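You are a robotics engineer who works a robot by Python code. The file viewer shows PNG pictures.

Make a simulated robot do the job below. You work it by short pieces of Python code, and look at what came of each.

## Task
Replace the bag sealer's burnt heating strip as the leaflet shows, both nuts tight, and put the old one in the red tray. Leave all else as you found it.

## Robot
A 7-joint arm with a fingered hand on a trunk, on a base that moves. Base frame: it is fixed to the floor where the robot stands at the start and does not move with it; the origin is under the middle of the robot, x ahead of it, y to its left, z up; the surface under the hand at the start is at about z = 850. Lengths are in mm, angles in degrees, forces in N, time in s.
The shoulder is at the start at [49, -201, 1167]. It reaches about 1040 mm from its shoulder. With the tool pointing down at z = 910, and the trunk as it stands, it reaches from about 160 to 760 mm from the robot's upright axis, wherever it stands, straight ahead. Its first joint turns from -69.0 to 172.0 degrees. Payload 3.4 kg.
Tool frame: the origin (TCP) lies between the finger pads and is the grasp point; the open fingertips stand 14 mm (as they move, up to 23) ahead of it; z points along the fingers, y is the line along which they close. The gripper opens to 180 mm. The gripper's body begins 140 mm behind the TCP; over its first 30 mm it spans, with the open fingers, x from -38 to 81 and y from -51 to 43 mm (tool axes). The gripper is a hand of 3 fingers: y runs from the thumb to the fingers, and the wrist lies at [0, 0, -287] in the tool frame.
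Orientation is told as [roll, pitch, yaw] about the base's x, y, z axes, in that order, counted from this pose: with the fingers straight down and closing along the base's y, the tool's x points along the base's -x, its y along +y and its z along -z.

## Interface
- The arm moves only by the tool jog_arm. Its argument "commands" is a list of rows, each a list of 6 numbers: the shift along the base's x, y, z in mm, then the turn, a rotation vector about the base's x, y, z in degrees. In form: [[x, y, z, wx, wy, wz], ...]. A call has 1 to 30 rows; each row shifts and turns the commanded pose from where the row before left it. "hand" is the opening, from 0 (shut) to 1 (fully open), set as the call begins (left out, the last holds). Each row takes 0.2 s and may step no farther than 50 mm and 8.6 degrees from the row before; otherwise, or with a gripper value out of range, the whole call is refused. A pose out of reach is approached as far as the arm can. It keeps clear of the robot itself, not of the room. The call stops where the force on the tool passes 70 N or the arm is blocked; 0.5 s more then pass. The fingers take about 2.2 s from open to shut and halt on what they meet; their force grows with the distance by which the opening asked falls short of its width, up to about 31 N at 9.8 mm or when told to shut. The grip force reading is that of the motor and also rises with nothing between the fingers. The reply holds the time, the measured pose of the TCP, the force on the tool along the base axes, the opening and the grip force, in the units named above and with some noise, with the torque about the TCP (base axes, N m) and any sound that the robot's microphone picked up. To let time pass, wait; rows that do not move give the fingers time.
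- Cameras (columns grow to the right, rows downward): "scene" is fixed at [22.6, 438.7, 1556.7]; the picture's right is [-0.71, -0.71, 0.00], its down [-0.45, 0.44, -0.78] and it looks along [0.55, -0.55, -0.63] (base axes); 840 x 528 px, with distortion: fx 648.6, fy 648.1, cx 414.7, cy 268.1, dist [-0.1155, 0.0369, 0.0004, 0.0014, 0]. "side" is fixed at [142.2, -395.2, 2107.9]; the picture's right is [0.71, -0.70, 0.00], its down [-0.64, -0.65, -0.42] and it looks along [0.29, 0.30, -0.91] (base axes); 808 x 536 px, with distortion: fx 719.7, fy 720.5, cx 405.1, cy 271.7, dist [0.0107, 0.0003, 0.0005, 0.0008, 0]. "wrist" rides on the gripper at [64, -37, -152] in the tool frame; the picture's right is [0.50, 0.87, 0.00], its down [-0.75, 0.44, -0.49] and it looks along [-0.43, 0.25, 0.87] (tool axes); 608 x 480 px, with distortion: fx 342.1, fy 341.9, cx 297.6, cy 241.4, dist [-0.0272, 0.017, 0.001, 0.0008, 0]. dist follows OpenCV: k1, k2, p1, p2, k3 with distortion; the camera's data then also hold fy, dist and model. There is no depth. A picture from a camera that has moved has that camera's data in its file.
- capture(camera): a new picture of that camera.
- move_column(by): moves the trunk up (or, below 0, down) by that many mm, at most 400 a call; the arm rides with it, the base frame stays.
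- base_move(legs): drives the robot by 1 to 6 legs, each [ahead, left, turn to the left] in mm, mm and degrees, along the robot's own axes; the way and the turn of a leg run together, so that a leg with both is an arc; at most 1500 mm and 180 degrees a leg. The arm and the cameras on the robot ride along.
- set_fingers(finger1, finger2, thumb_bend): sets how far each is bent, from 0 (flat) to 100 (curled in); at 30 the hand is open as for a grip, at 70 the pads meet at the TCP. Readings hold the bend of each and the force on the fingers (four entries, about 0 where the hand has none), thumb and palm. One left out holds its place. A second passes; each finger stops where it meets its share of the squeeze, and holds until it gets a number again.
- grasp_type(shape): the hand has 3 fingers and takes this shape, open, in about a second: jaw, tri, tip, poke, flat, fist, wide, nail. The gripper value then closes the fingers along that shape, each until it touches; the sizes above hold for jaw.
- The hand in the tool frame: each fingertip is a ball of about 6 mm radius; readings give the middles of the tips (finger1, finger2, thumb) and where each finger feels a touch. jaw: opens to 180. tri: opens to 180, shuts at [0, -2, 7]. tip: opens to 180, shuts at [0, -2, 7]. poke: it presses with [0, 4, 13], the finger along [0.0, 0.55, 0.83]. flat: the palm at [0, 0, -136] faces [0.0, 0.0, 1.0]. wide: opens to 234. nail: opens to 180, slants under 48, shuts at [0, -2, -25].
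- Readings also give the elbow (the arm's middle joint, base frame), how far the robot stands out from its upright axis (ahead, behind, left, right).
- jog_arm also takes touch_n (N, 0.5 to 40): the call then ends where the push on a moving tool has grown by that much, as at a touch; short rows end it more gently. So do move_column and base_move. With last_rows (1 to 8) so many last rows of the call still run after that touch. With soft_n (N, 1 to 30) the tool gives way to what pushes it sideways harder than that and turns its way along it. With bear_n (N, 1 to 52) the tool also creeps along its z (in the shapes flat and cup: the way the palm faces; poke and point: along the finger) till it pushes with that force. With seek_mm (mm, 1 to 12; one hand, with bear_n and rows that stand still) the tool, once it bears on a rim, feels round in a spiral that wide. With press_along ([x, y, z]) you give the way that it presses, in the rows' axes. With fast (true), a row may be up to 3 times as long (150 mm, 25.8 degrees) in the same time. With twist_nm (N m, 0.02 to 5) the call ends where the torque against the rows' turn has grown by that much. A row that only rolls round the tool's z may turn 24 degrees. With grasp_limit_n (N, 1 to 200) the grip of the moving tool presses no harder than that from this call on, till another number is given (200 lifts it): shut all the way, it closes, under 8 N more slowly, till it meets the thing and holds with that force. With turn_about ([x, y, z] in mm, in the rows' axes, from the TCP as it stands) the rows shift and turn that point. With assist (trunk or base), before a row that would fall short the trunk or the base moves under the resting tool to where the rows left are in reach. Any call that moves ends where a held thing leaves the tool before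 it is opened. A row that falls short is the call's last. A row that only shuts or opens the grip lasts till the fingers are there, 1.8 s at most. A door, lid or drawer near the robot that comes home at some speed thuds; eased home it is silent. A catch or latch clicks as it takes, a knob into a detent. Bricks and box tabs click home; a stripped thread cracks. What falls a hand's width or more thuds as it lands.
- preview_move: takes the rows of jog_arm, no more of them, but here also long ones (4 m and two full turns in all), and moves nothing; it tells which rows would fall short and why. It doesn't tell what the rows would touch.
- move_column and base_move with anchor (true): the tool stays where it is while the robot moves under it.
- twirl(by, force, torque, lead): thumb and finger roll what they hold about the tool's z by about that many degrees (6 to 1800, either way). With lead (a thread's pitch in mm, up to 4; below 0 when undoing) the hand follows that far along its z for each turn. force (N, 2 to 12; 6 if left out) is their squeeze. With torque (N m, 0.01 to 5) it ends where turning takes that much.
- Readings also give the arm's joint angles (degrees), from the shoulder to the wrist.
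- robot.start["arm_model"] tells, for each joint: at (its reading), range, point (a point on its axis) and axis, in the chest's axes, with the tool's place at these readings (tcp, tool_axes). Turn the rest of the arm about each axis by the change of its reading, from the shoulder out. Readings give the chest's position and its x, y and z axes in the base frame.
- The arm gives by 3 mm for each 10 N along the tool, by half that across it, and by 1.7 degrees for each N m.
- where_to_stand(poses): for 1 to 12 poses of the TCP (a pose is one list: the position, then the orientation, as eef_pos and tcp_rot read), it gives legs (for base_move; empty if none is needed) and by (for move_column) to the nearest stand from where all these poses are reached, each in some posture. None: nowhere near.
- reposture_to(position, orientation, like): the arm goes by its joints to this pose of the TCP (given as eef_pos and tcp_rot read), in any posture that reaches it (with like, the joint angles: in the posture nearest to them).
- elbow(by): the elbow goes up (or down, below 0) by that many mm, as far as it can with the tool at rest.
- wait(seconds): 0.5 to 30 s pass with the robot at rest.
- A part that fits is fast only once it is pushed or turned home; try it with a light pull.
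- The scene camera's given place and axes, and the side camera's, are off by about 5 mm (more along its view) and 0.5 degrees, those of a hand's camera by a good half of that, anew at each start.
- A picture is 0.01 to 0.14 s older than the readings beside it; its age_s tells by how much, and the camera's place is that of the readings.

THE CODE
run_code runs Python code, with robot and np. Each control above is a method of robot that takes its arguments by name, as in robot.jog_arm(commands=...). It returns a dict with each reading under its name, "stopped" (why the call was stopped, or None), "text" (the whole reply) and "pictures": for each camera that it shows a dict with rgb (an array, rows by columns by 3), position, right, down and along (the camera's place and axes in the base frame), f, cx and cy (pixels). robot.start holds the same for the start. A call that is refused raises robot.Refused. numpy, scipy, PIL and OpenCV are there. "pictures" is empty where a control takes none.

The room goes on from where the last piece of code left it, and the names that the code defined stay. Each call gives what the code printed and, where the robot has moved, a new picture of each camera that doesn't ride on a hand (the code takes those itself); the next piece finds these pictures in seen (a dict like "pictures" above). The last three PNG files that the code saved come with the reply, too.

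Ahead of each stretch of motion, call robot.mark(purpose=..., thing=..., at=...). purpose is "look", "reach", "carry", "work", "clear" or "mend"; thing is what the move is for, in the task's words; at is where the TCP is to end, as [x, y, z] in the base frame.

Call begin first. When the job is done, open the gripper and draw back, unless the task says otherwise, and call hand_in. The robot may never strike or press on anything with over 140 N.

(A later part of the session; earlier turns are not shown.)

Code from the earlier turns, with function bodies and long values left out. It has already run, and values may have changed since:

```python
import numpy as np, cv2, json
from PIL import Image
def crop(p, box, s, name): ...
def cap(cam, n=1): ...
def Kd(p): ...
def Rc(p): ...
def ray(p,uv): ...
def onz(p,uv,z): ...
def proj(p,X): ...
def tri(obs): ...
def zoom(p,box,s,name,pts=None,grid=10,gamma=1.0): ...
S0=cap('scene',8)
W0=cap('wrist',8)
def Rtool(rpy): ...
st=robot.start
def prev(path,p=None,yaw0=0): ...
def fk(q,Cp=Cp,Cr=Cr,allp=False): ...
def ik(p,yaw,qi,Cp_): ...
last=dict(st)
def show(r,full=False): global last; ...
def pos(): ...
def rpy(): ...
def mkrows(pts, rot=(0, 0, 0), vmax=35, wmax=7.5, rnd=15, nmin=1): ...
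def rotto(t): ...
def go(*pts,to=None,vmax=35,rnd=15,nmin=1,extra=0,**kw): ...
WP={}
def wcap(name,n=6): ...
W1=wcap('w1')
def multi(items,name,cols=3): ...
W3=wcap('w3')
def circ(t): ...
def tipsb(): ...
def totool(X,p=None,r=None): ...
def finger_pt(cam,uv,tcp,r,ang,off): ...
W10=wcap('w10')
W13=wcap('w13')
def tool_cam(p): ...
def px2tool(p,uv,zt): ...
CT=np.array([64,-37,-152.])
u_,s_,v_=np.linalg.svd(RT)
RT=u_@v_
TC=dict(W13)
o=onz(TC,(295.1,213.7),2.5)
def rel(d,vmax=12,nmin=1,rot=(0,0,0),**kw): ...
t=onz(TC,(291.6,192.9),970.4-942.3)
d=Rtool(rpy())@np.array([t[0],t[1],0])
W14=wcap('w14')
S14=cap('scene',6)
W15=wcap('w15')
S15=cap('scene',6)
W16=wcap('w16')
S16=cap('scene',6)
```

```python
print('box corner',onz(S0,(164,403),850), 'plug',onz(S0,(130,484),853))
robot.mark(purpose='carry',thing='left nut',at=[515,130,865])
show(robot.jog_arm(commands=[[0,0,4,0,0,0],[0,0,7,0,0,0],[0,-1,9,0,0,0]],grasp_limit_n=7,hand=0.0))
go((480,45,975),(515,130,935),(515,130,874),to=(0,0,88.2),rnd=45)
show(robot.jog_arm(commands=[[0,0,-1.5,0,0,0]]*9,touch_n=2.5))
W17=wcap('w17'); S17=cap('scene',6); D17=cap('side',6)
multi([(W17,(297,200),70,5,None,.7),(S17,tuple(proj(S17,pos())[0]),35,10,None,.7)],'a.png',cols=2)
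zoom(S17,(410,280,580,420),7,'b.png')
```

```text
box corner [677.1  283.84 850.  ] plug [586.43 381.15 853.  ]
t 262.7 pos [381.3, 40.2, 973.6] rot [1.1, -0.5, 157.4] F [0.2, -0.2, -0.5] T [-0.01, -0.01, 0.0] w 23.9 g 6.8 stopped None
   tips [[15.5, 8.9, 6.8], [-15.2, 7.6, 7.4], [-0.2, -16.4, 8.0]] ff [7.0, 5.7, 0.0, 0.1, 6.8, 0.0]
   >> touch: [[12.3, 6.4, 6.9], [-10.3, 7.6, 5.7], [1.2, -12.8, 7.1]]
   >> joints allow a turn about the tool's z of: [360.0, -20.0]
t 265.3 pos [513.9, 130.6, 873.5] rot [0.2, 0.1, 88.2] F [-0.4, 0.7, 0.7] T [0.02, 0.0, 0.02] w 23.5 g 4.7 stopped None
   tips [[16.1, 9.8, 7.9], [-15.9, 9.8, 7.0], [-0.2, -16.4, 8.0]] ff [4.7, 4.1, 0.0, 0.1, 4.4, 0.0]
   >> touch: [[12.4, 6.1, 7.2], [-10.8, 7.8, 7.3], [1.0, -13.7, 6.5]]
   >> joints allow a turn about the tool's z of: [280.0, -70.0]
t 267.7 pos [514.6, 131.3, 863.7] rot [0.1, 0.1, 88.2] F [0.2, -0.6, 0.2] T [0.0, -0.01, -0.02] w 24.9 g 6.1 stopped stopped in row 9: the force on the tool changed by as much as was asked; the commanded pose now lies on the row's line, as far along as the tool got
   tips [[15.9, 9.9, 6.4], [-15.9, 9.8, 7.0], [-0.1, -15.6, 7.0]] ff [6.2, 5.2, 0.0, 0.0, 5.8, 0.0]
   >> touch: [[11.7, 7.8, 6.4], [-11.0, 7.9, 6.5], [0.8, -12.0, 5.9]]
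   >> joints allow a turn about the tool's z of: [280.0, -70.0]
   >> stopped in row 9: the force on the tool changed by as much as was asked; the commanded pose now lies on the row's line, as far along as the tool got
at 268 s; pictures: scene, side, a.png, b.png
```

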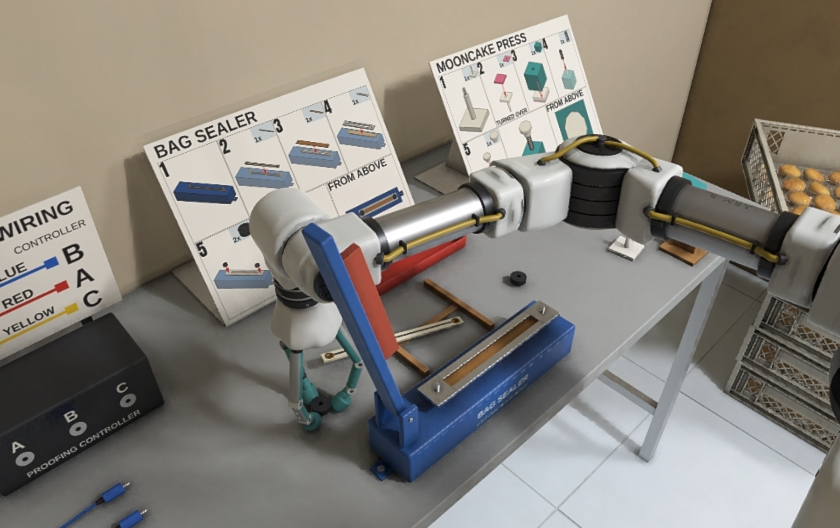

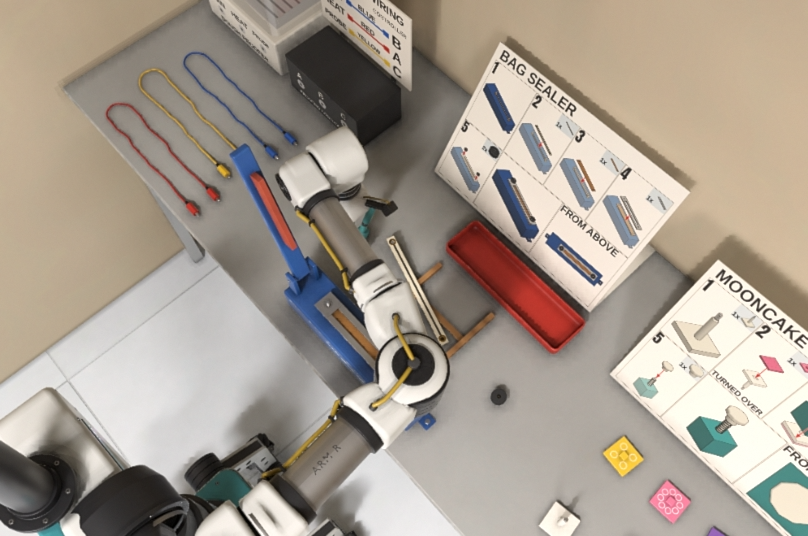

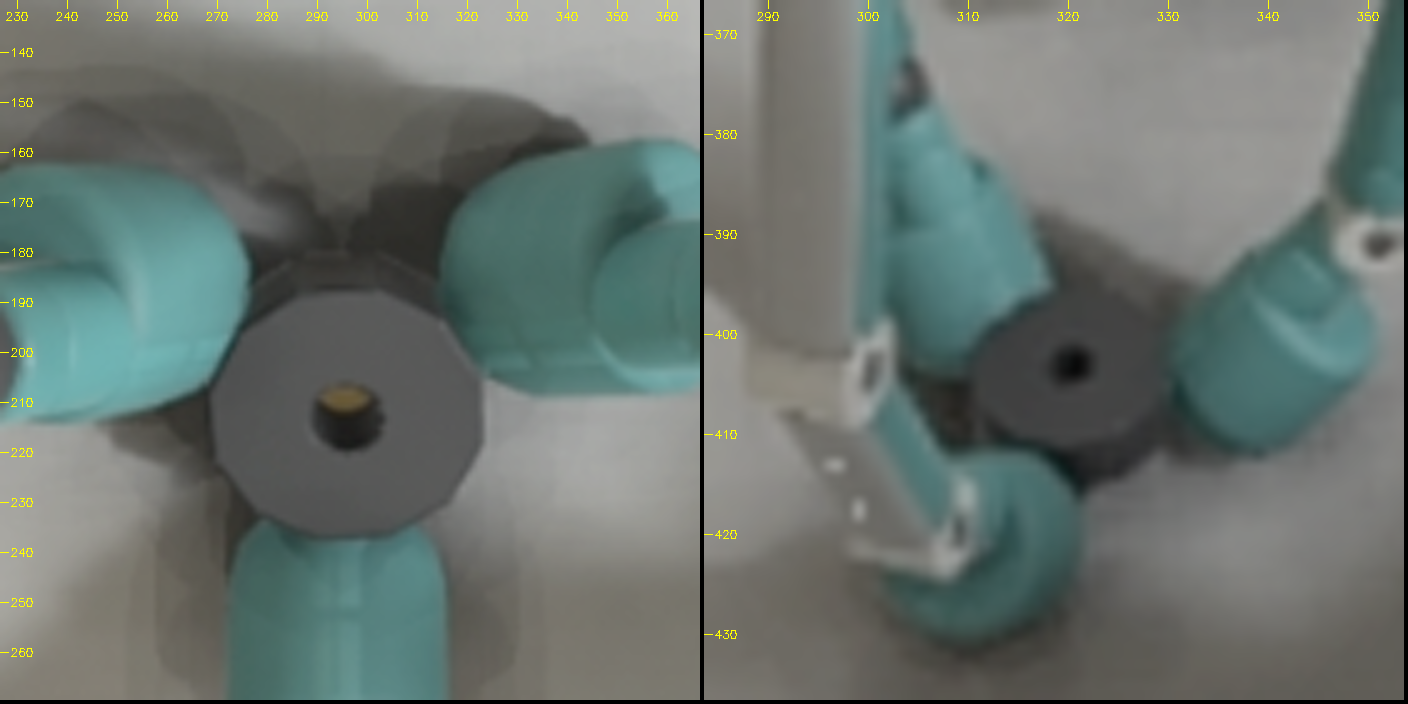

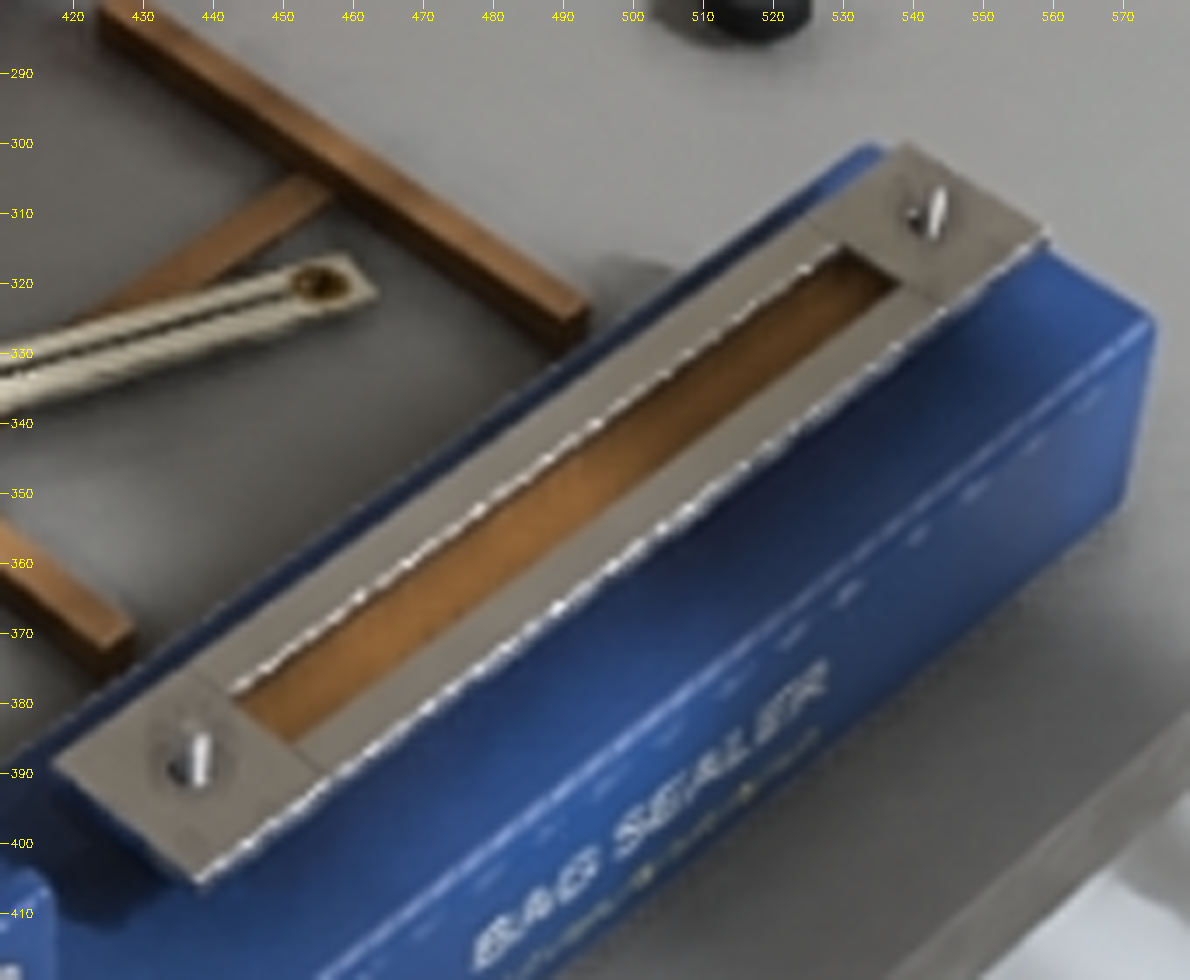

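```python
for dx in (0,10,20):
    print(dx,proj(TC,[[105-dx,-8,5],[-105-dx,-8,5],[122-dx,-8,5],[105-dx,-8,25],[-105-dx,-8,25]]).round().tolist())
NA_rest=pos().copy()
robot.mark(purpose='clear',thing='left nut',at=[515,131,900])
show(robot.jog_arm(commands=[[0,0,0.4,0,0,0],[0,0,0,0,0,0]],hand=0.22))
W18=wcap('w18')
robot.mark(purpose='reach',thing='frame',at=[369.5,-76,931])
go((515,130,930),(480,30,975),(385,-70,975),(369.5,-76,958),to=(0,0,87.8),rnd=40,vmax=42,hand=0.38)
print(last['joint angles'],last['elbow'])
W19=wcap('w19'); S19=cap('scene',6); D19=cap('side',6)
zoom(W19,(0,0,608,480),2,'a.png',grid=50)
```

```text
0 [[418.0, -22.0], [201.0, 338.0], [450.0, -75.0], [403.0, -13.0], [208.0, 316.0]]
10 [[401.0, 6.0], [195.0, 347.0], [430.0, -43.0], [389.0, 11.0], [203.0, 326.0]]
20 [[385.0, 32.0], [190.0, 357.0], [412.0, -13.0], [375.0, 34.0], [198.0, 335.0]]
t 269.1 pos [516.0, 129.7, 864.6] rot [0.1, 0.1, 88.2] F [0.3, -0.3, 0.2] T [0.0, -0.01, -0.01] w 39.0 g 0.0 stopped None
   tips [[22.8, 12.8, 7.1], [-23.2, 13.2, 7.7], [-0.5, -25.7, 6.0]] ff [0.0, 0.1, 0.0, 0.0, 0.0, 0.0]
   >> joints allow a turn about the tool's z of: [280.0, -70.0]
t 271.6 pos [368.5, -76.0, 958.6] rot [0.0, -0.1, 87.8] F [-0.8, -0.1, 0.4] T [0.0, -0.01, -0.01] w 67.3 g 0.1 stopped None
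   tips [[34.6, 19.8, 7.5], [-34.9, 19.3, 7.2], [-0.8, -40.4, 7.6]] ff [0.0, 0.0, 0.0, 0.1, 0.1, 0.1]
   >> joints allow a turn about the tool's z of: [260.0, -80.0]
[97.0, 39.7, -77.2, 130.0, 99.6, -99.9, -86.5] [273.1, -422.7, 1182.6]
at 272 s; pictures: scene, side, a.png
```

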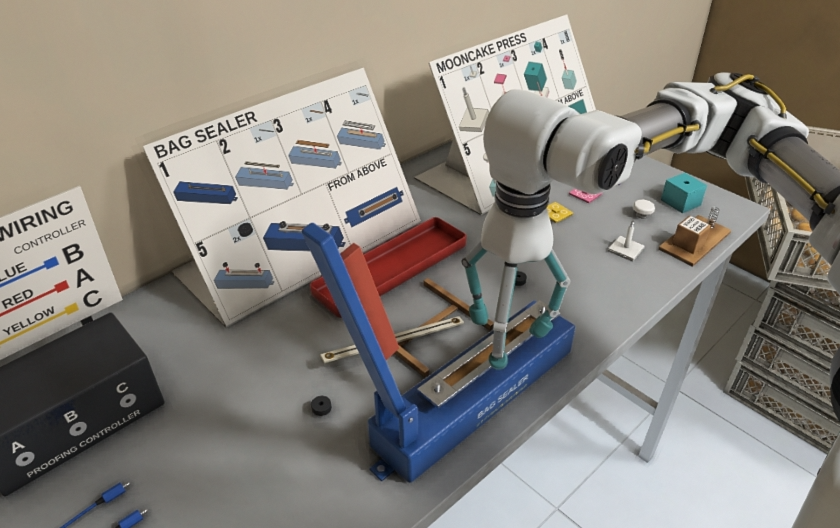

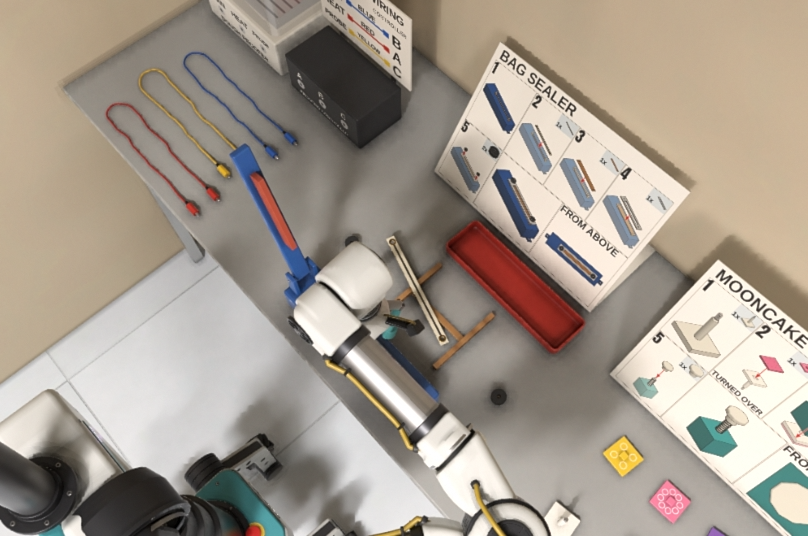

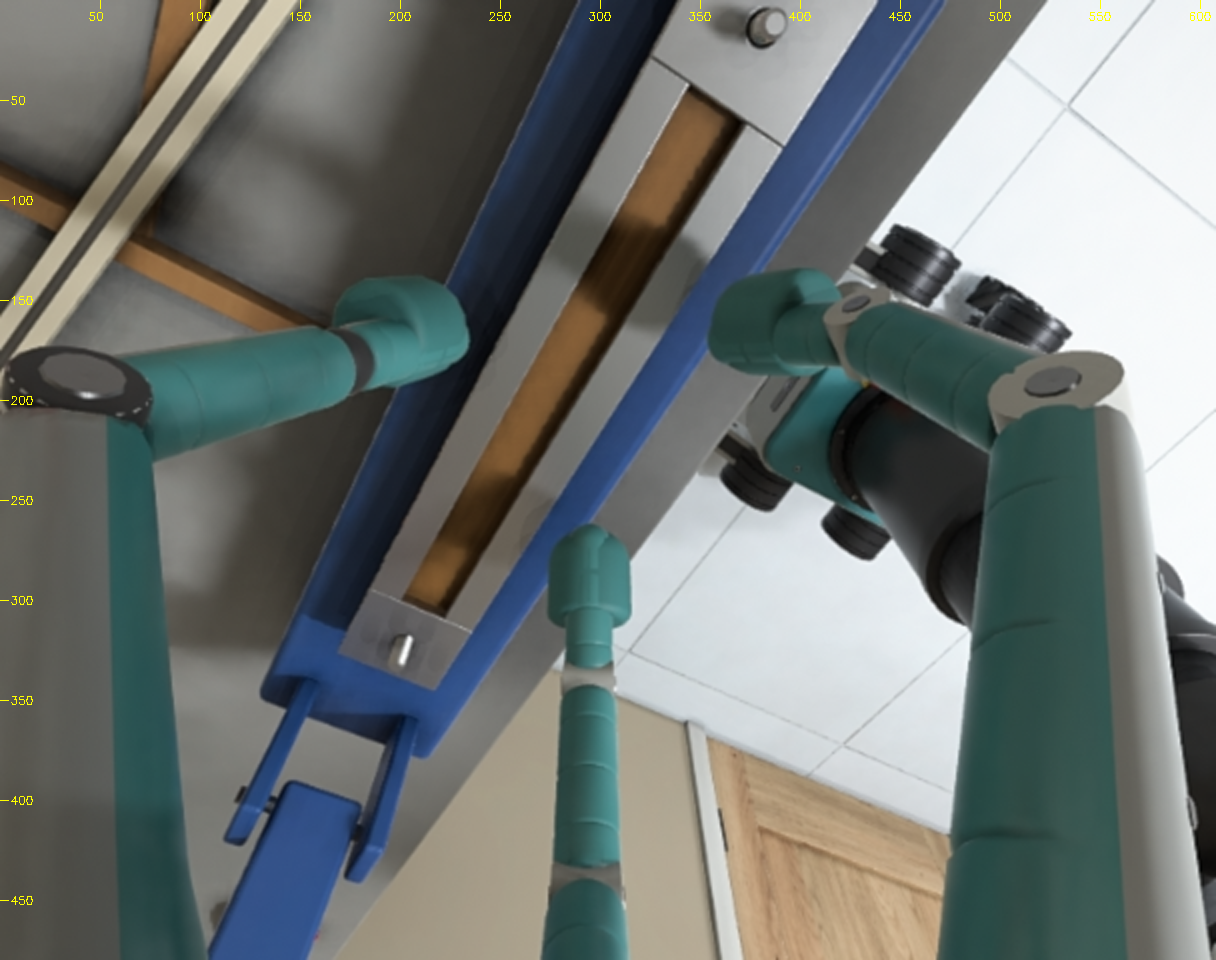

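```python
multi([(W19,(380,40),60,6,None,.8),(W19,(202,320),40,9,None,.8),(S19,(437,388),25,14,None,.8),(W1,(555,190),30,12,None,.7)],'a.png',cols=2)
multi([(W3,(290,180),45,8,None,.7),(W14,(280,200),50,7,None,.7),(W10,(290,170),45,8,None,.7),(W15,(290,190),45,8,None,.7)],'b.png',cols=2)
```

```text
at 272 s; pictures: a.png, b.png
```

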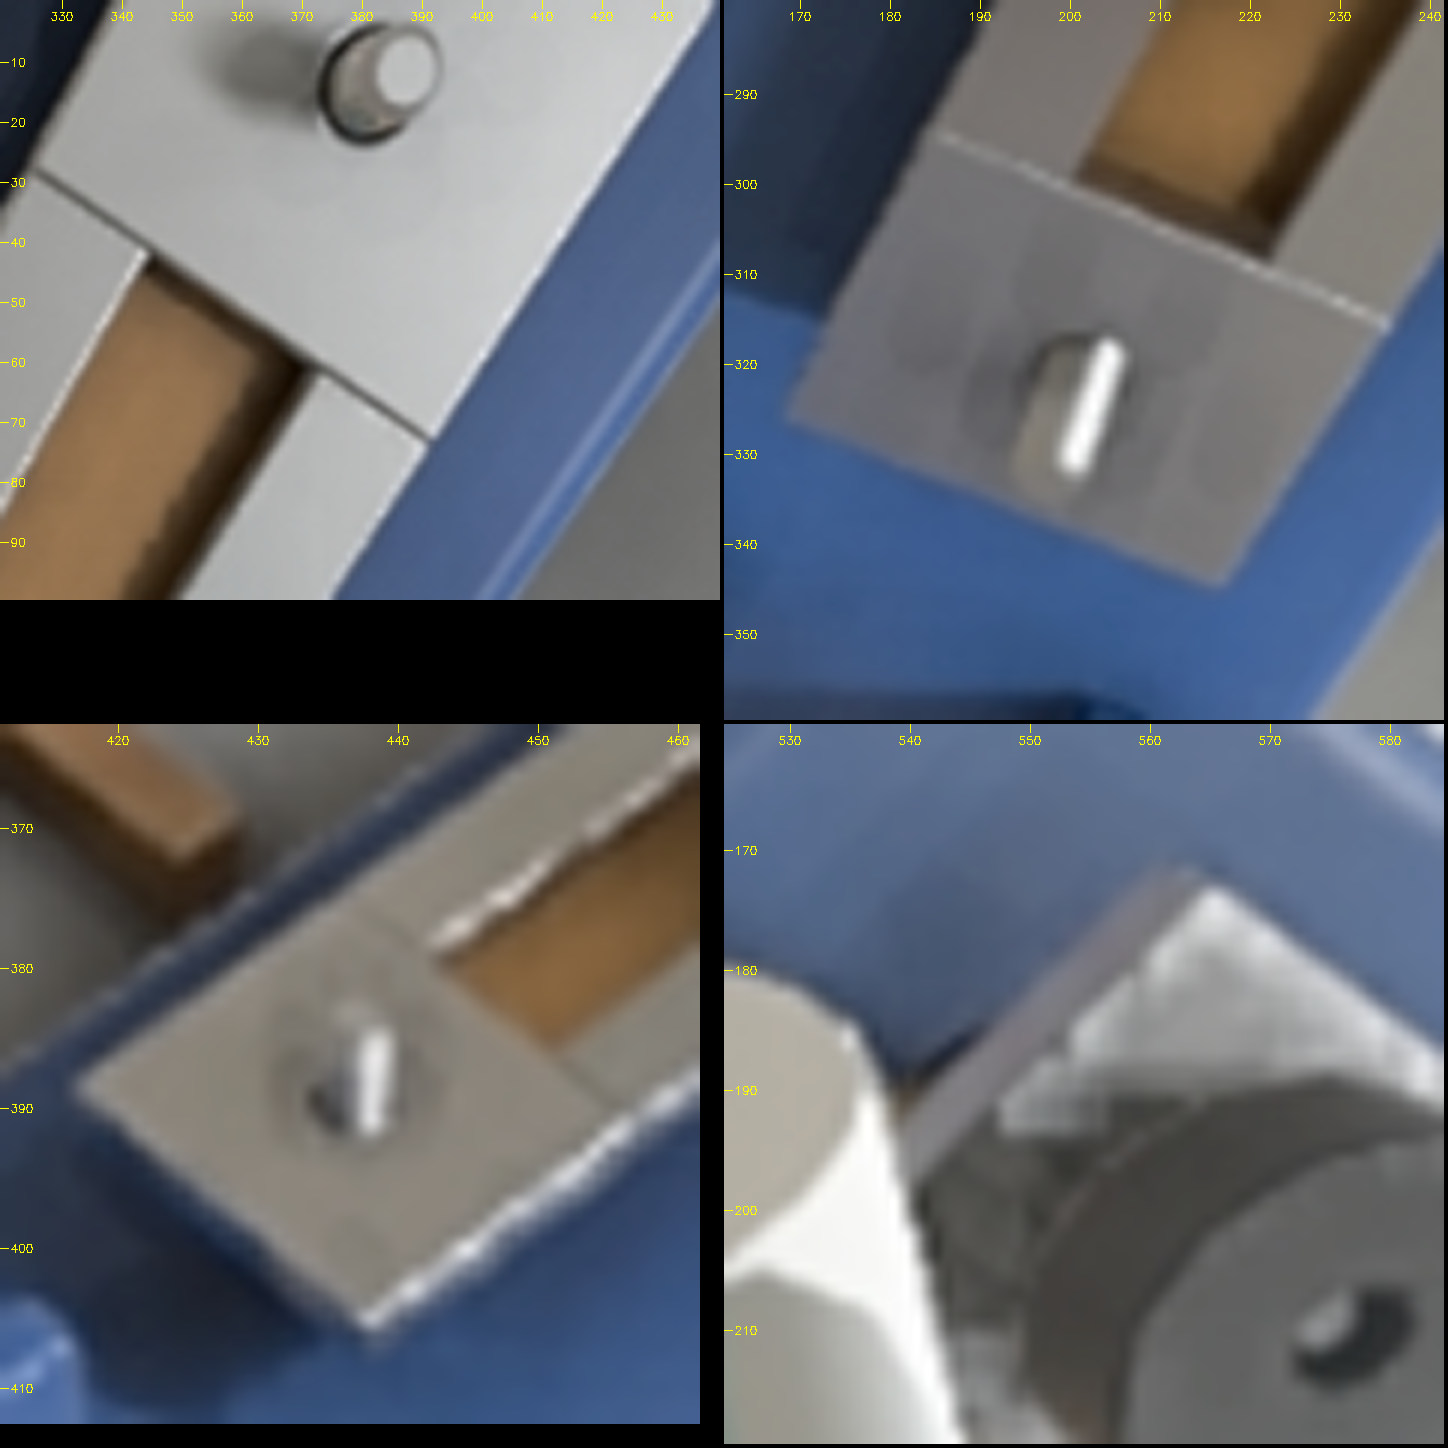

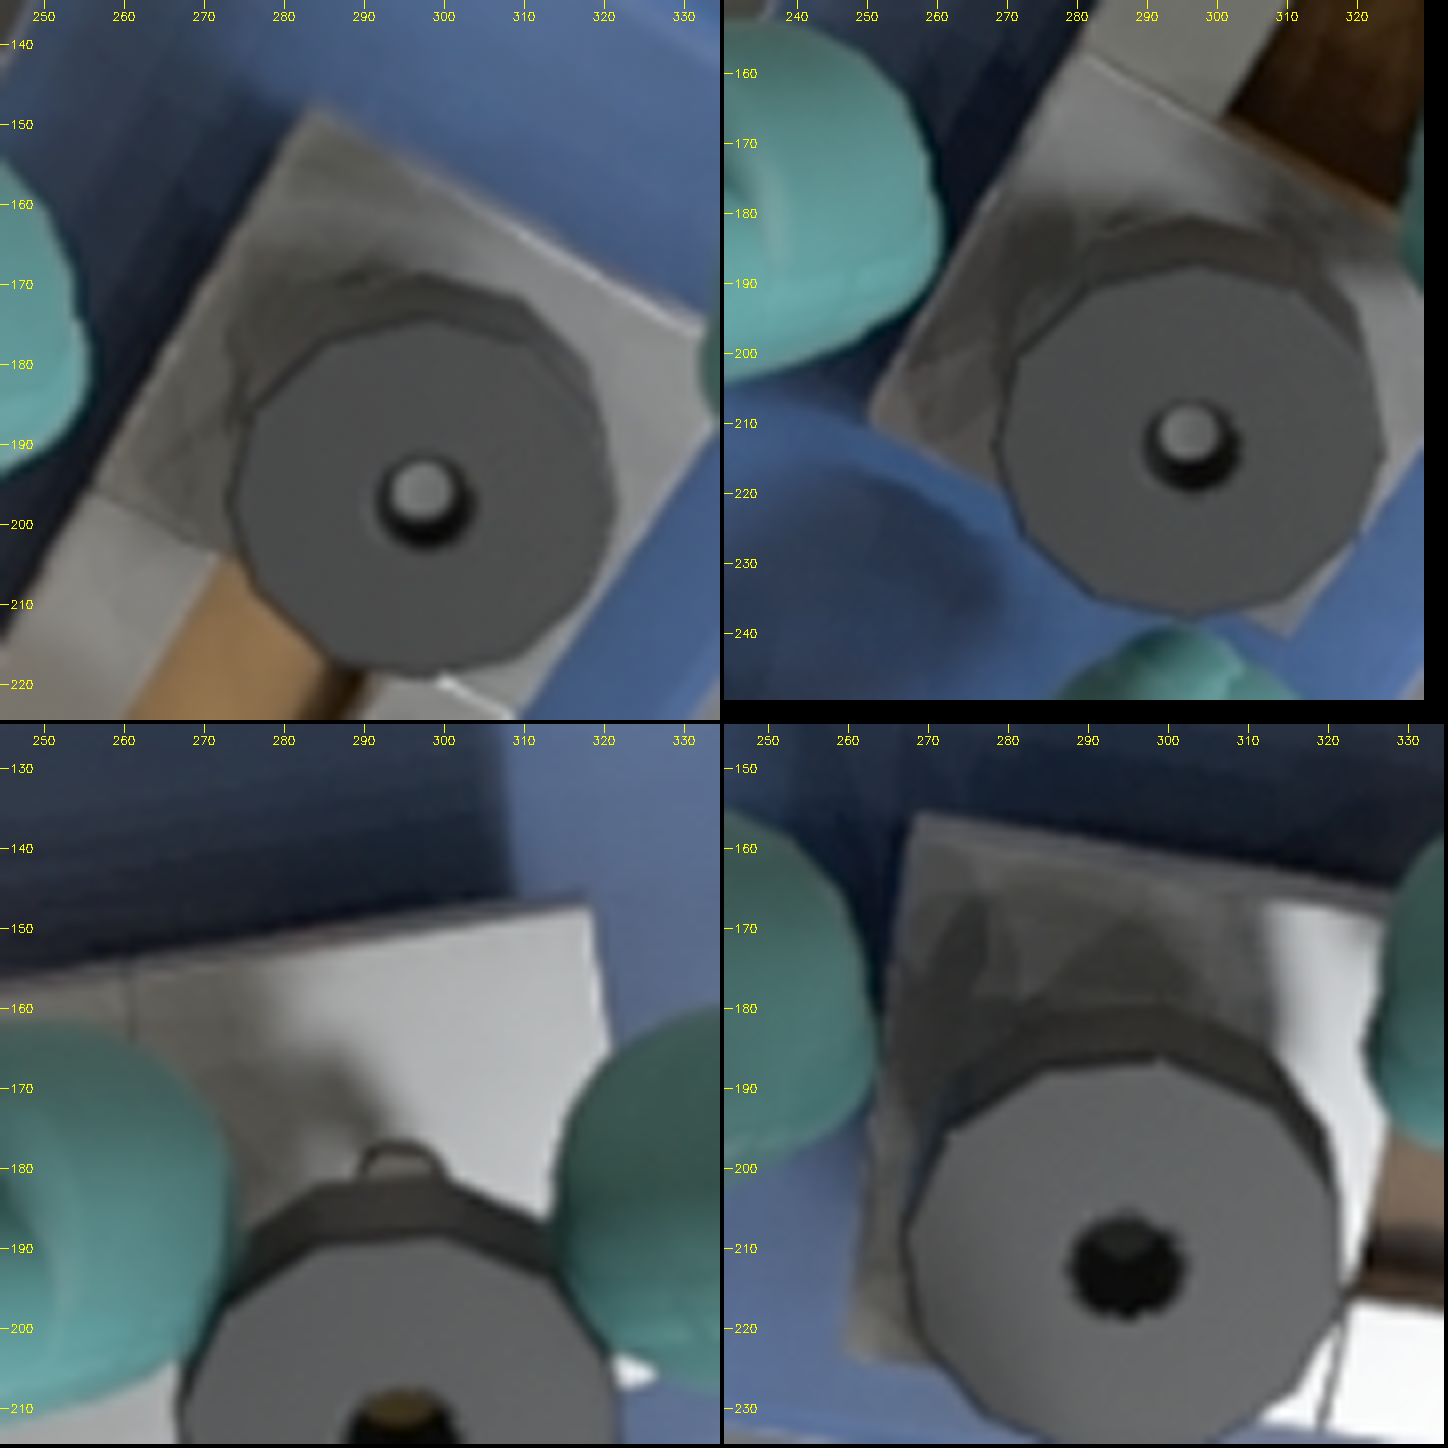

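```python
W0['tcp']=np.array(st['eef_pos']); W0['rpy']=np.array(st['tcp_rot']); WP['w0']=W0
def wcam(p):
    T=Rtool(p['rpy']); c=dict(p); tcp=(p['tcp']+np.array(p['position'])-T@CT)/2
    R=RT@T.T
    c.update(position=tcp+T@TC['position'],right=R[0],down=R[1],along=R[2]); return c
def sheet(X,names,h=12,s=10,cols=6,name='a.png',g=.8,camf=wcam):
    ims=[]
    for n in names:
        p=WP[n] if n in WP else globals()[n]; c=camf(p) if n in WP else p
        if (np.array(X)-c['position'])@c['along']<50: continue
        uv=proj(c,X)[0]; H,W=p['rgb'].shape[:2]
        if not(h/2<uv[0]<W-h/2 and h/2<uv[1]<H-h/2): continue
        z=zoom(p,(uv[0]-h,uv[1]-h,uv[0]+h,uv[1]+h),s,None,grid=5,gamma=g)
        o=np.zeros((2*h*s+4,2*h*s+4,3),np.uint8); o[:z.shape[0],:z.shape[1]]=z[:2*h*s+4,:2*h*s+4]
        cv2.putText(o,n,(2*h*s-50,2*h*s-8),0,.6,(0,255,0),2); ims.append(o)
    while len(ims)%cols: ims.append(np.zeros_like(ims[0]))
    out=np.vstack([np.hstack(ims[i:i+cols]) for i in range(0,len(ims),cols)])
    if name: Image.fromarray(out).save(name)
    return out
NM=['w0','w1','w2','w3','w7','w8','w10','w13','w14','w15','w17','w19','S17','D1']
sheet([454,-158,858],NM,name='a.png',h=15,cols=5); sheet([457,-18,858],NM,name='b.png',h=15,cols=5)
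print(onz(wcam(W3),(330.5,100),855))
sheet([372,-217,855],NM,name='c.png',h=24,s=8,cols=4)
```

```text
[ 372.68 -218.42  855.  ]
at 272 s; pictures: a.png, b.png, c.png
```

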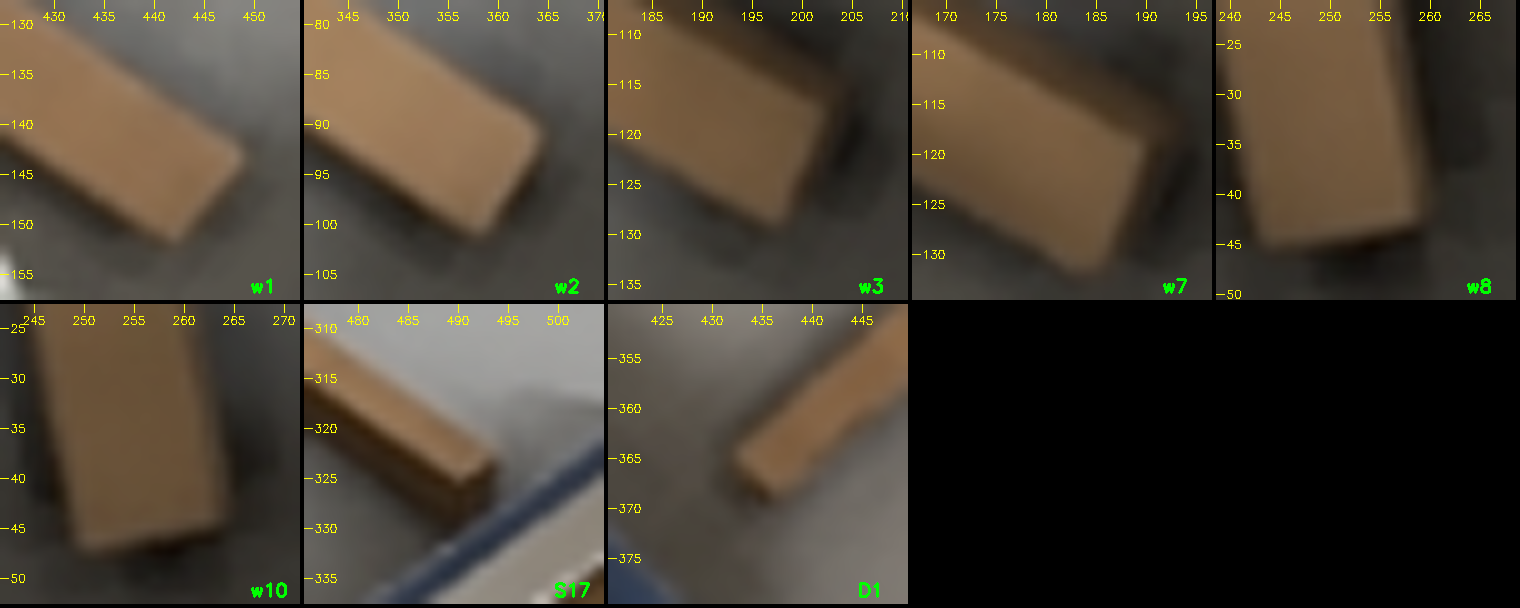

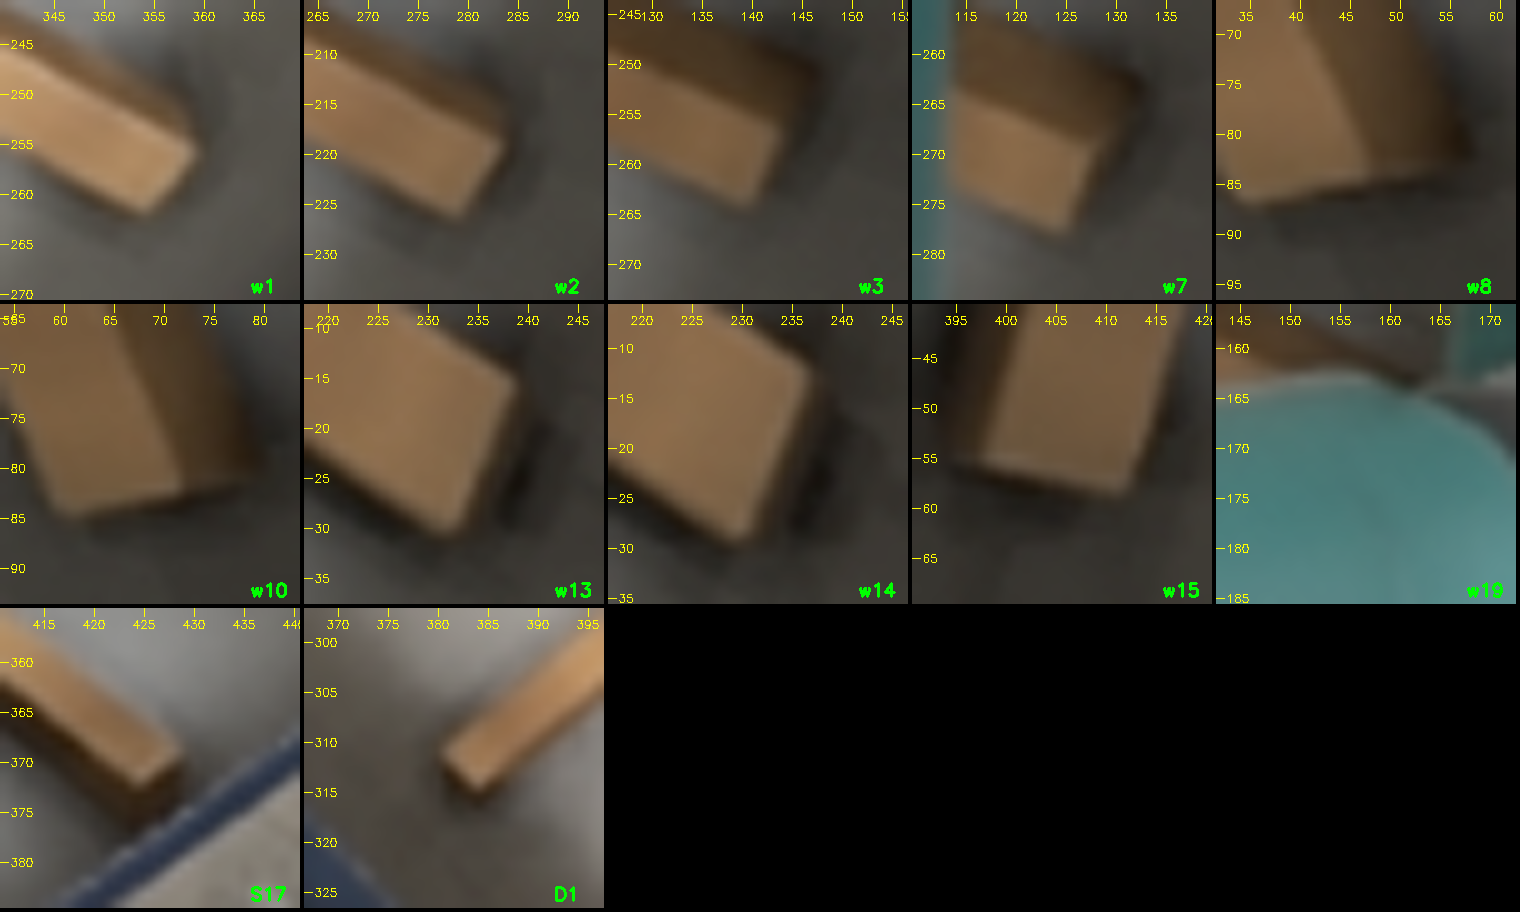

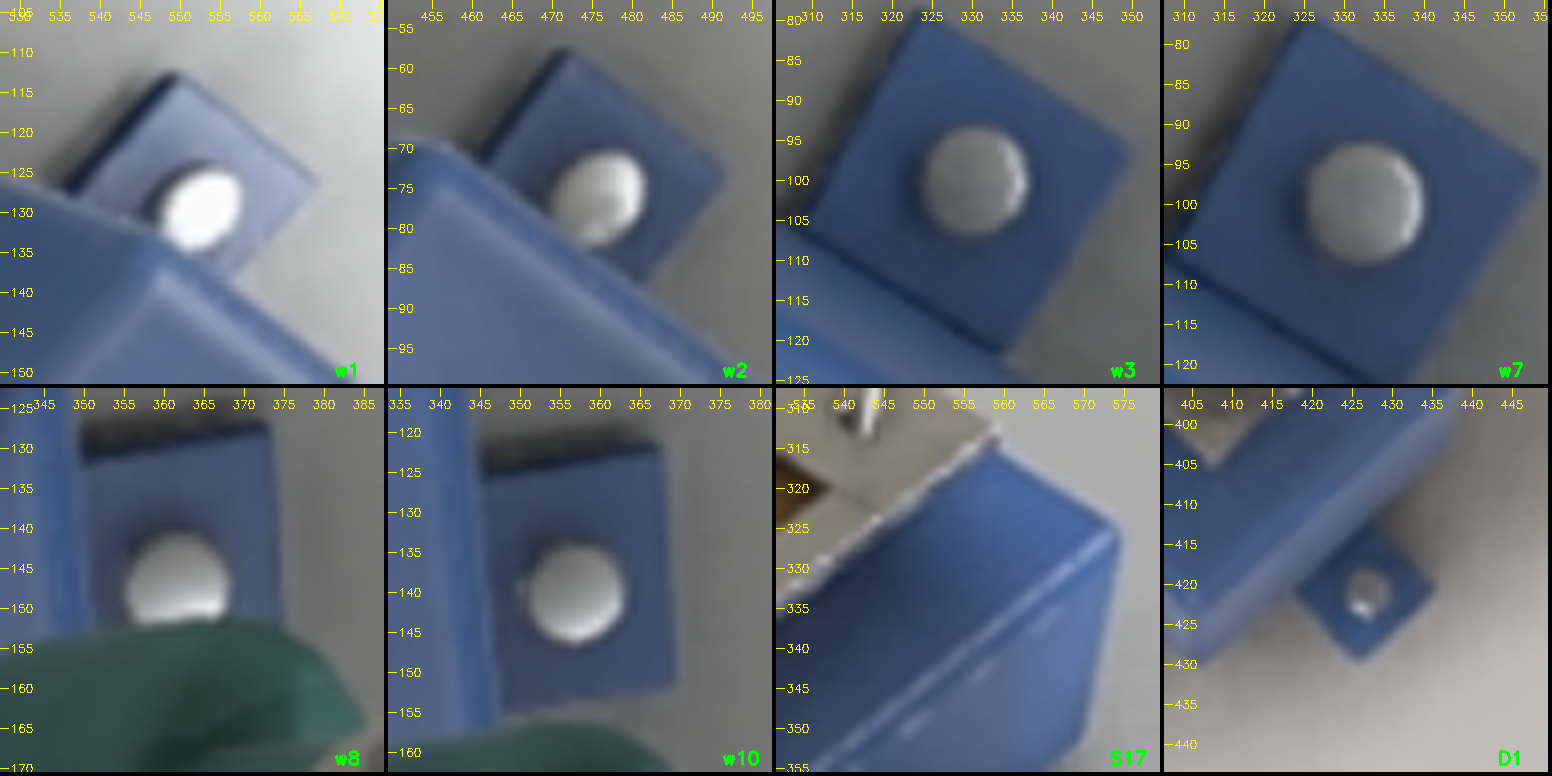

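```python
a=sheet([502.5,-129,852],NM,name=None,h=15,cols=5); b=sheet([568.5,69,872],NM,name=None,h=15,cols=5)
Image.fromarray(np.vstack([a,b])).save('a.png')
a=sheet([600,-163,858],NM,name=None,h=15,cols=5); b=sheet([603,-24,858],NM,name=None,h=15,cols=5)
Image.fromarray(np.vstack([a,b])).save('b.png')
a=sheet([382.5,40.5,942],['w3','w7','w8'],name=None,h=15,cols=5); b=sheet([401,57,926.3],['w1','w3','w7','w13','w14','w15','w19','S0','D0'],name=None,h=15,cols=5);c=sheet([363.5,58,926.3],['w3','w7','w13','w14','w15','w19','S0','D0'],name=None,h=15,cols=5)
Image.fromarray(np.vstack([a,b,c])).save('c.png')
```

```text
at 272 s; pictures: a.png, b.png, c.png
```

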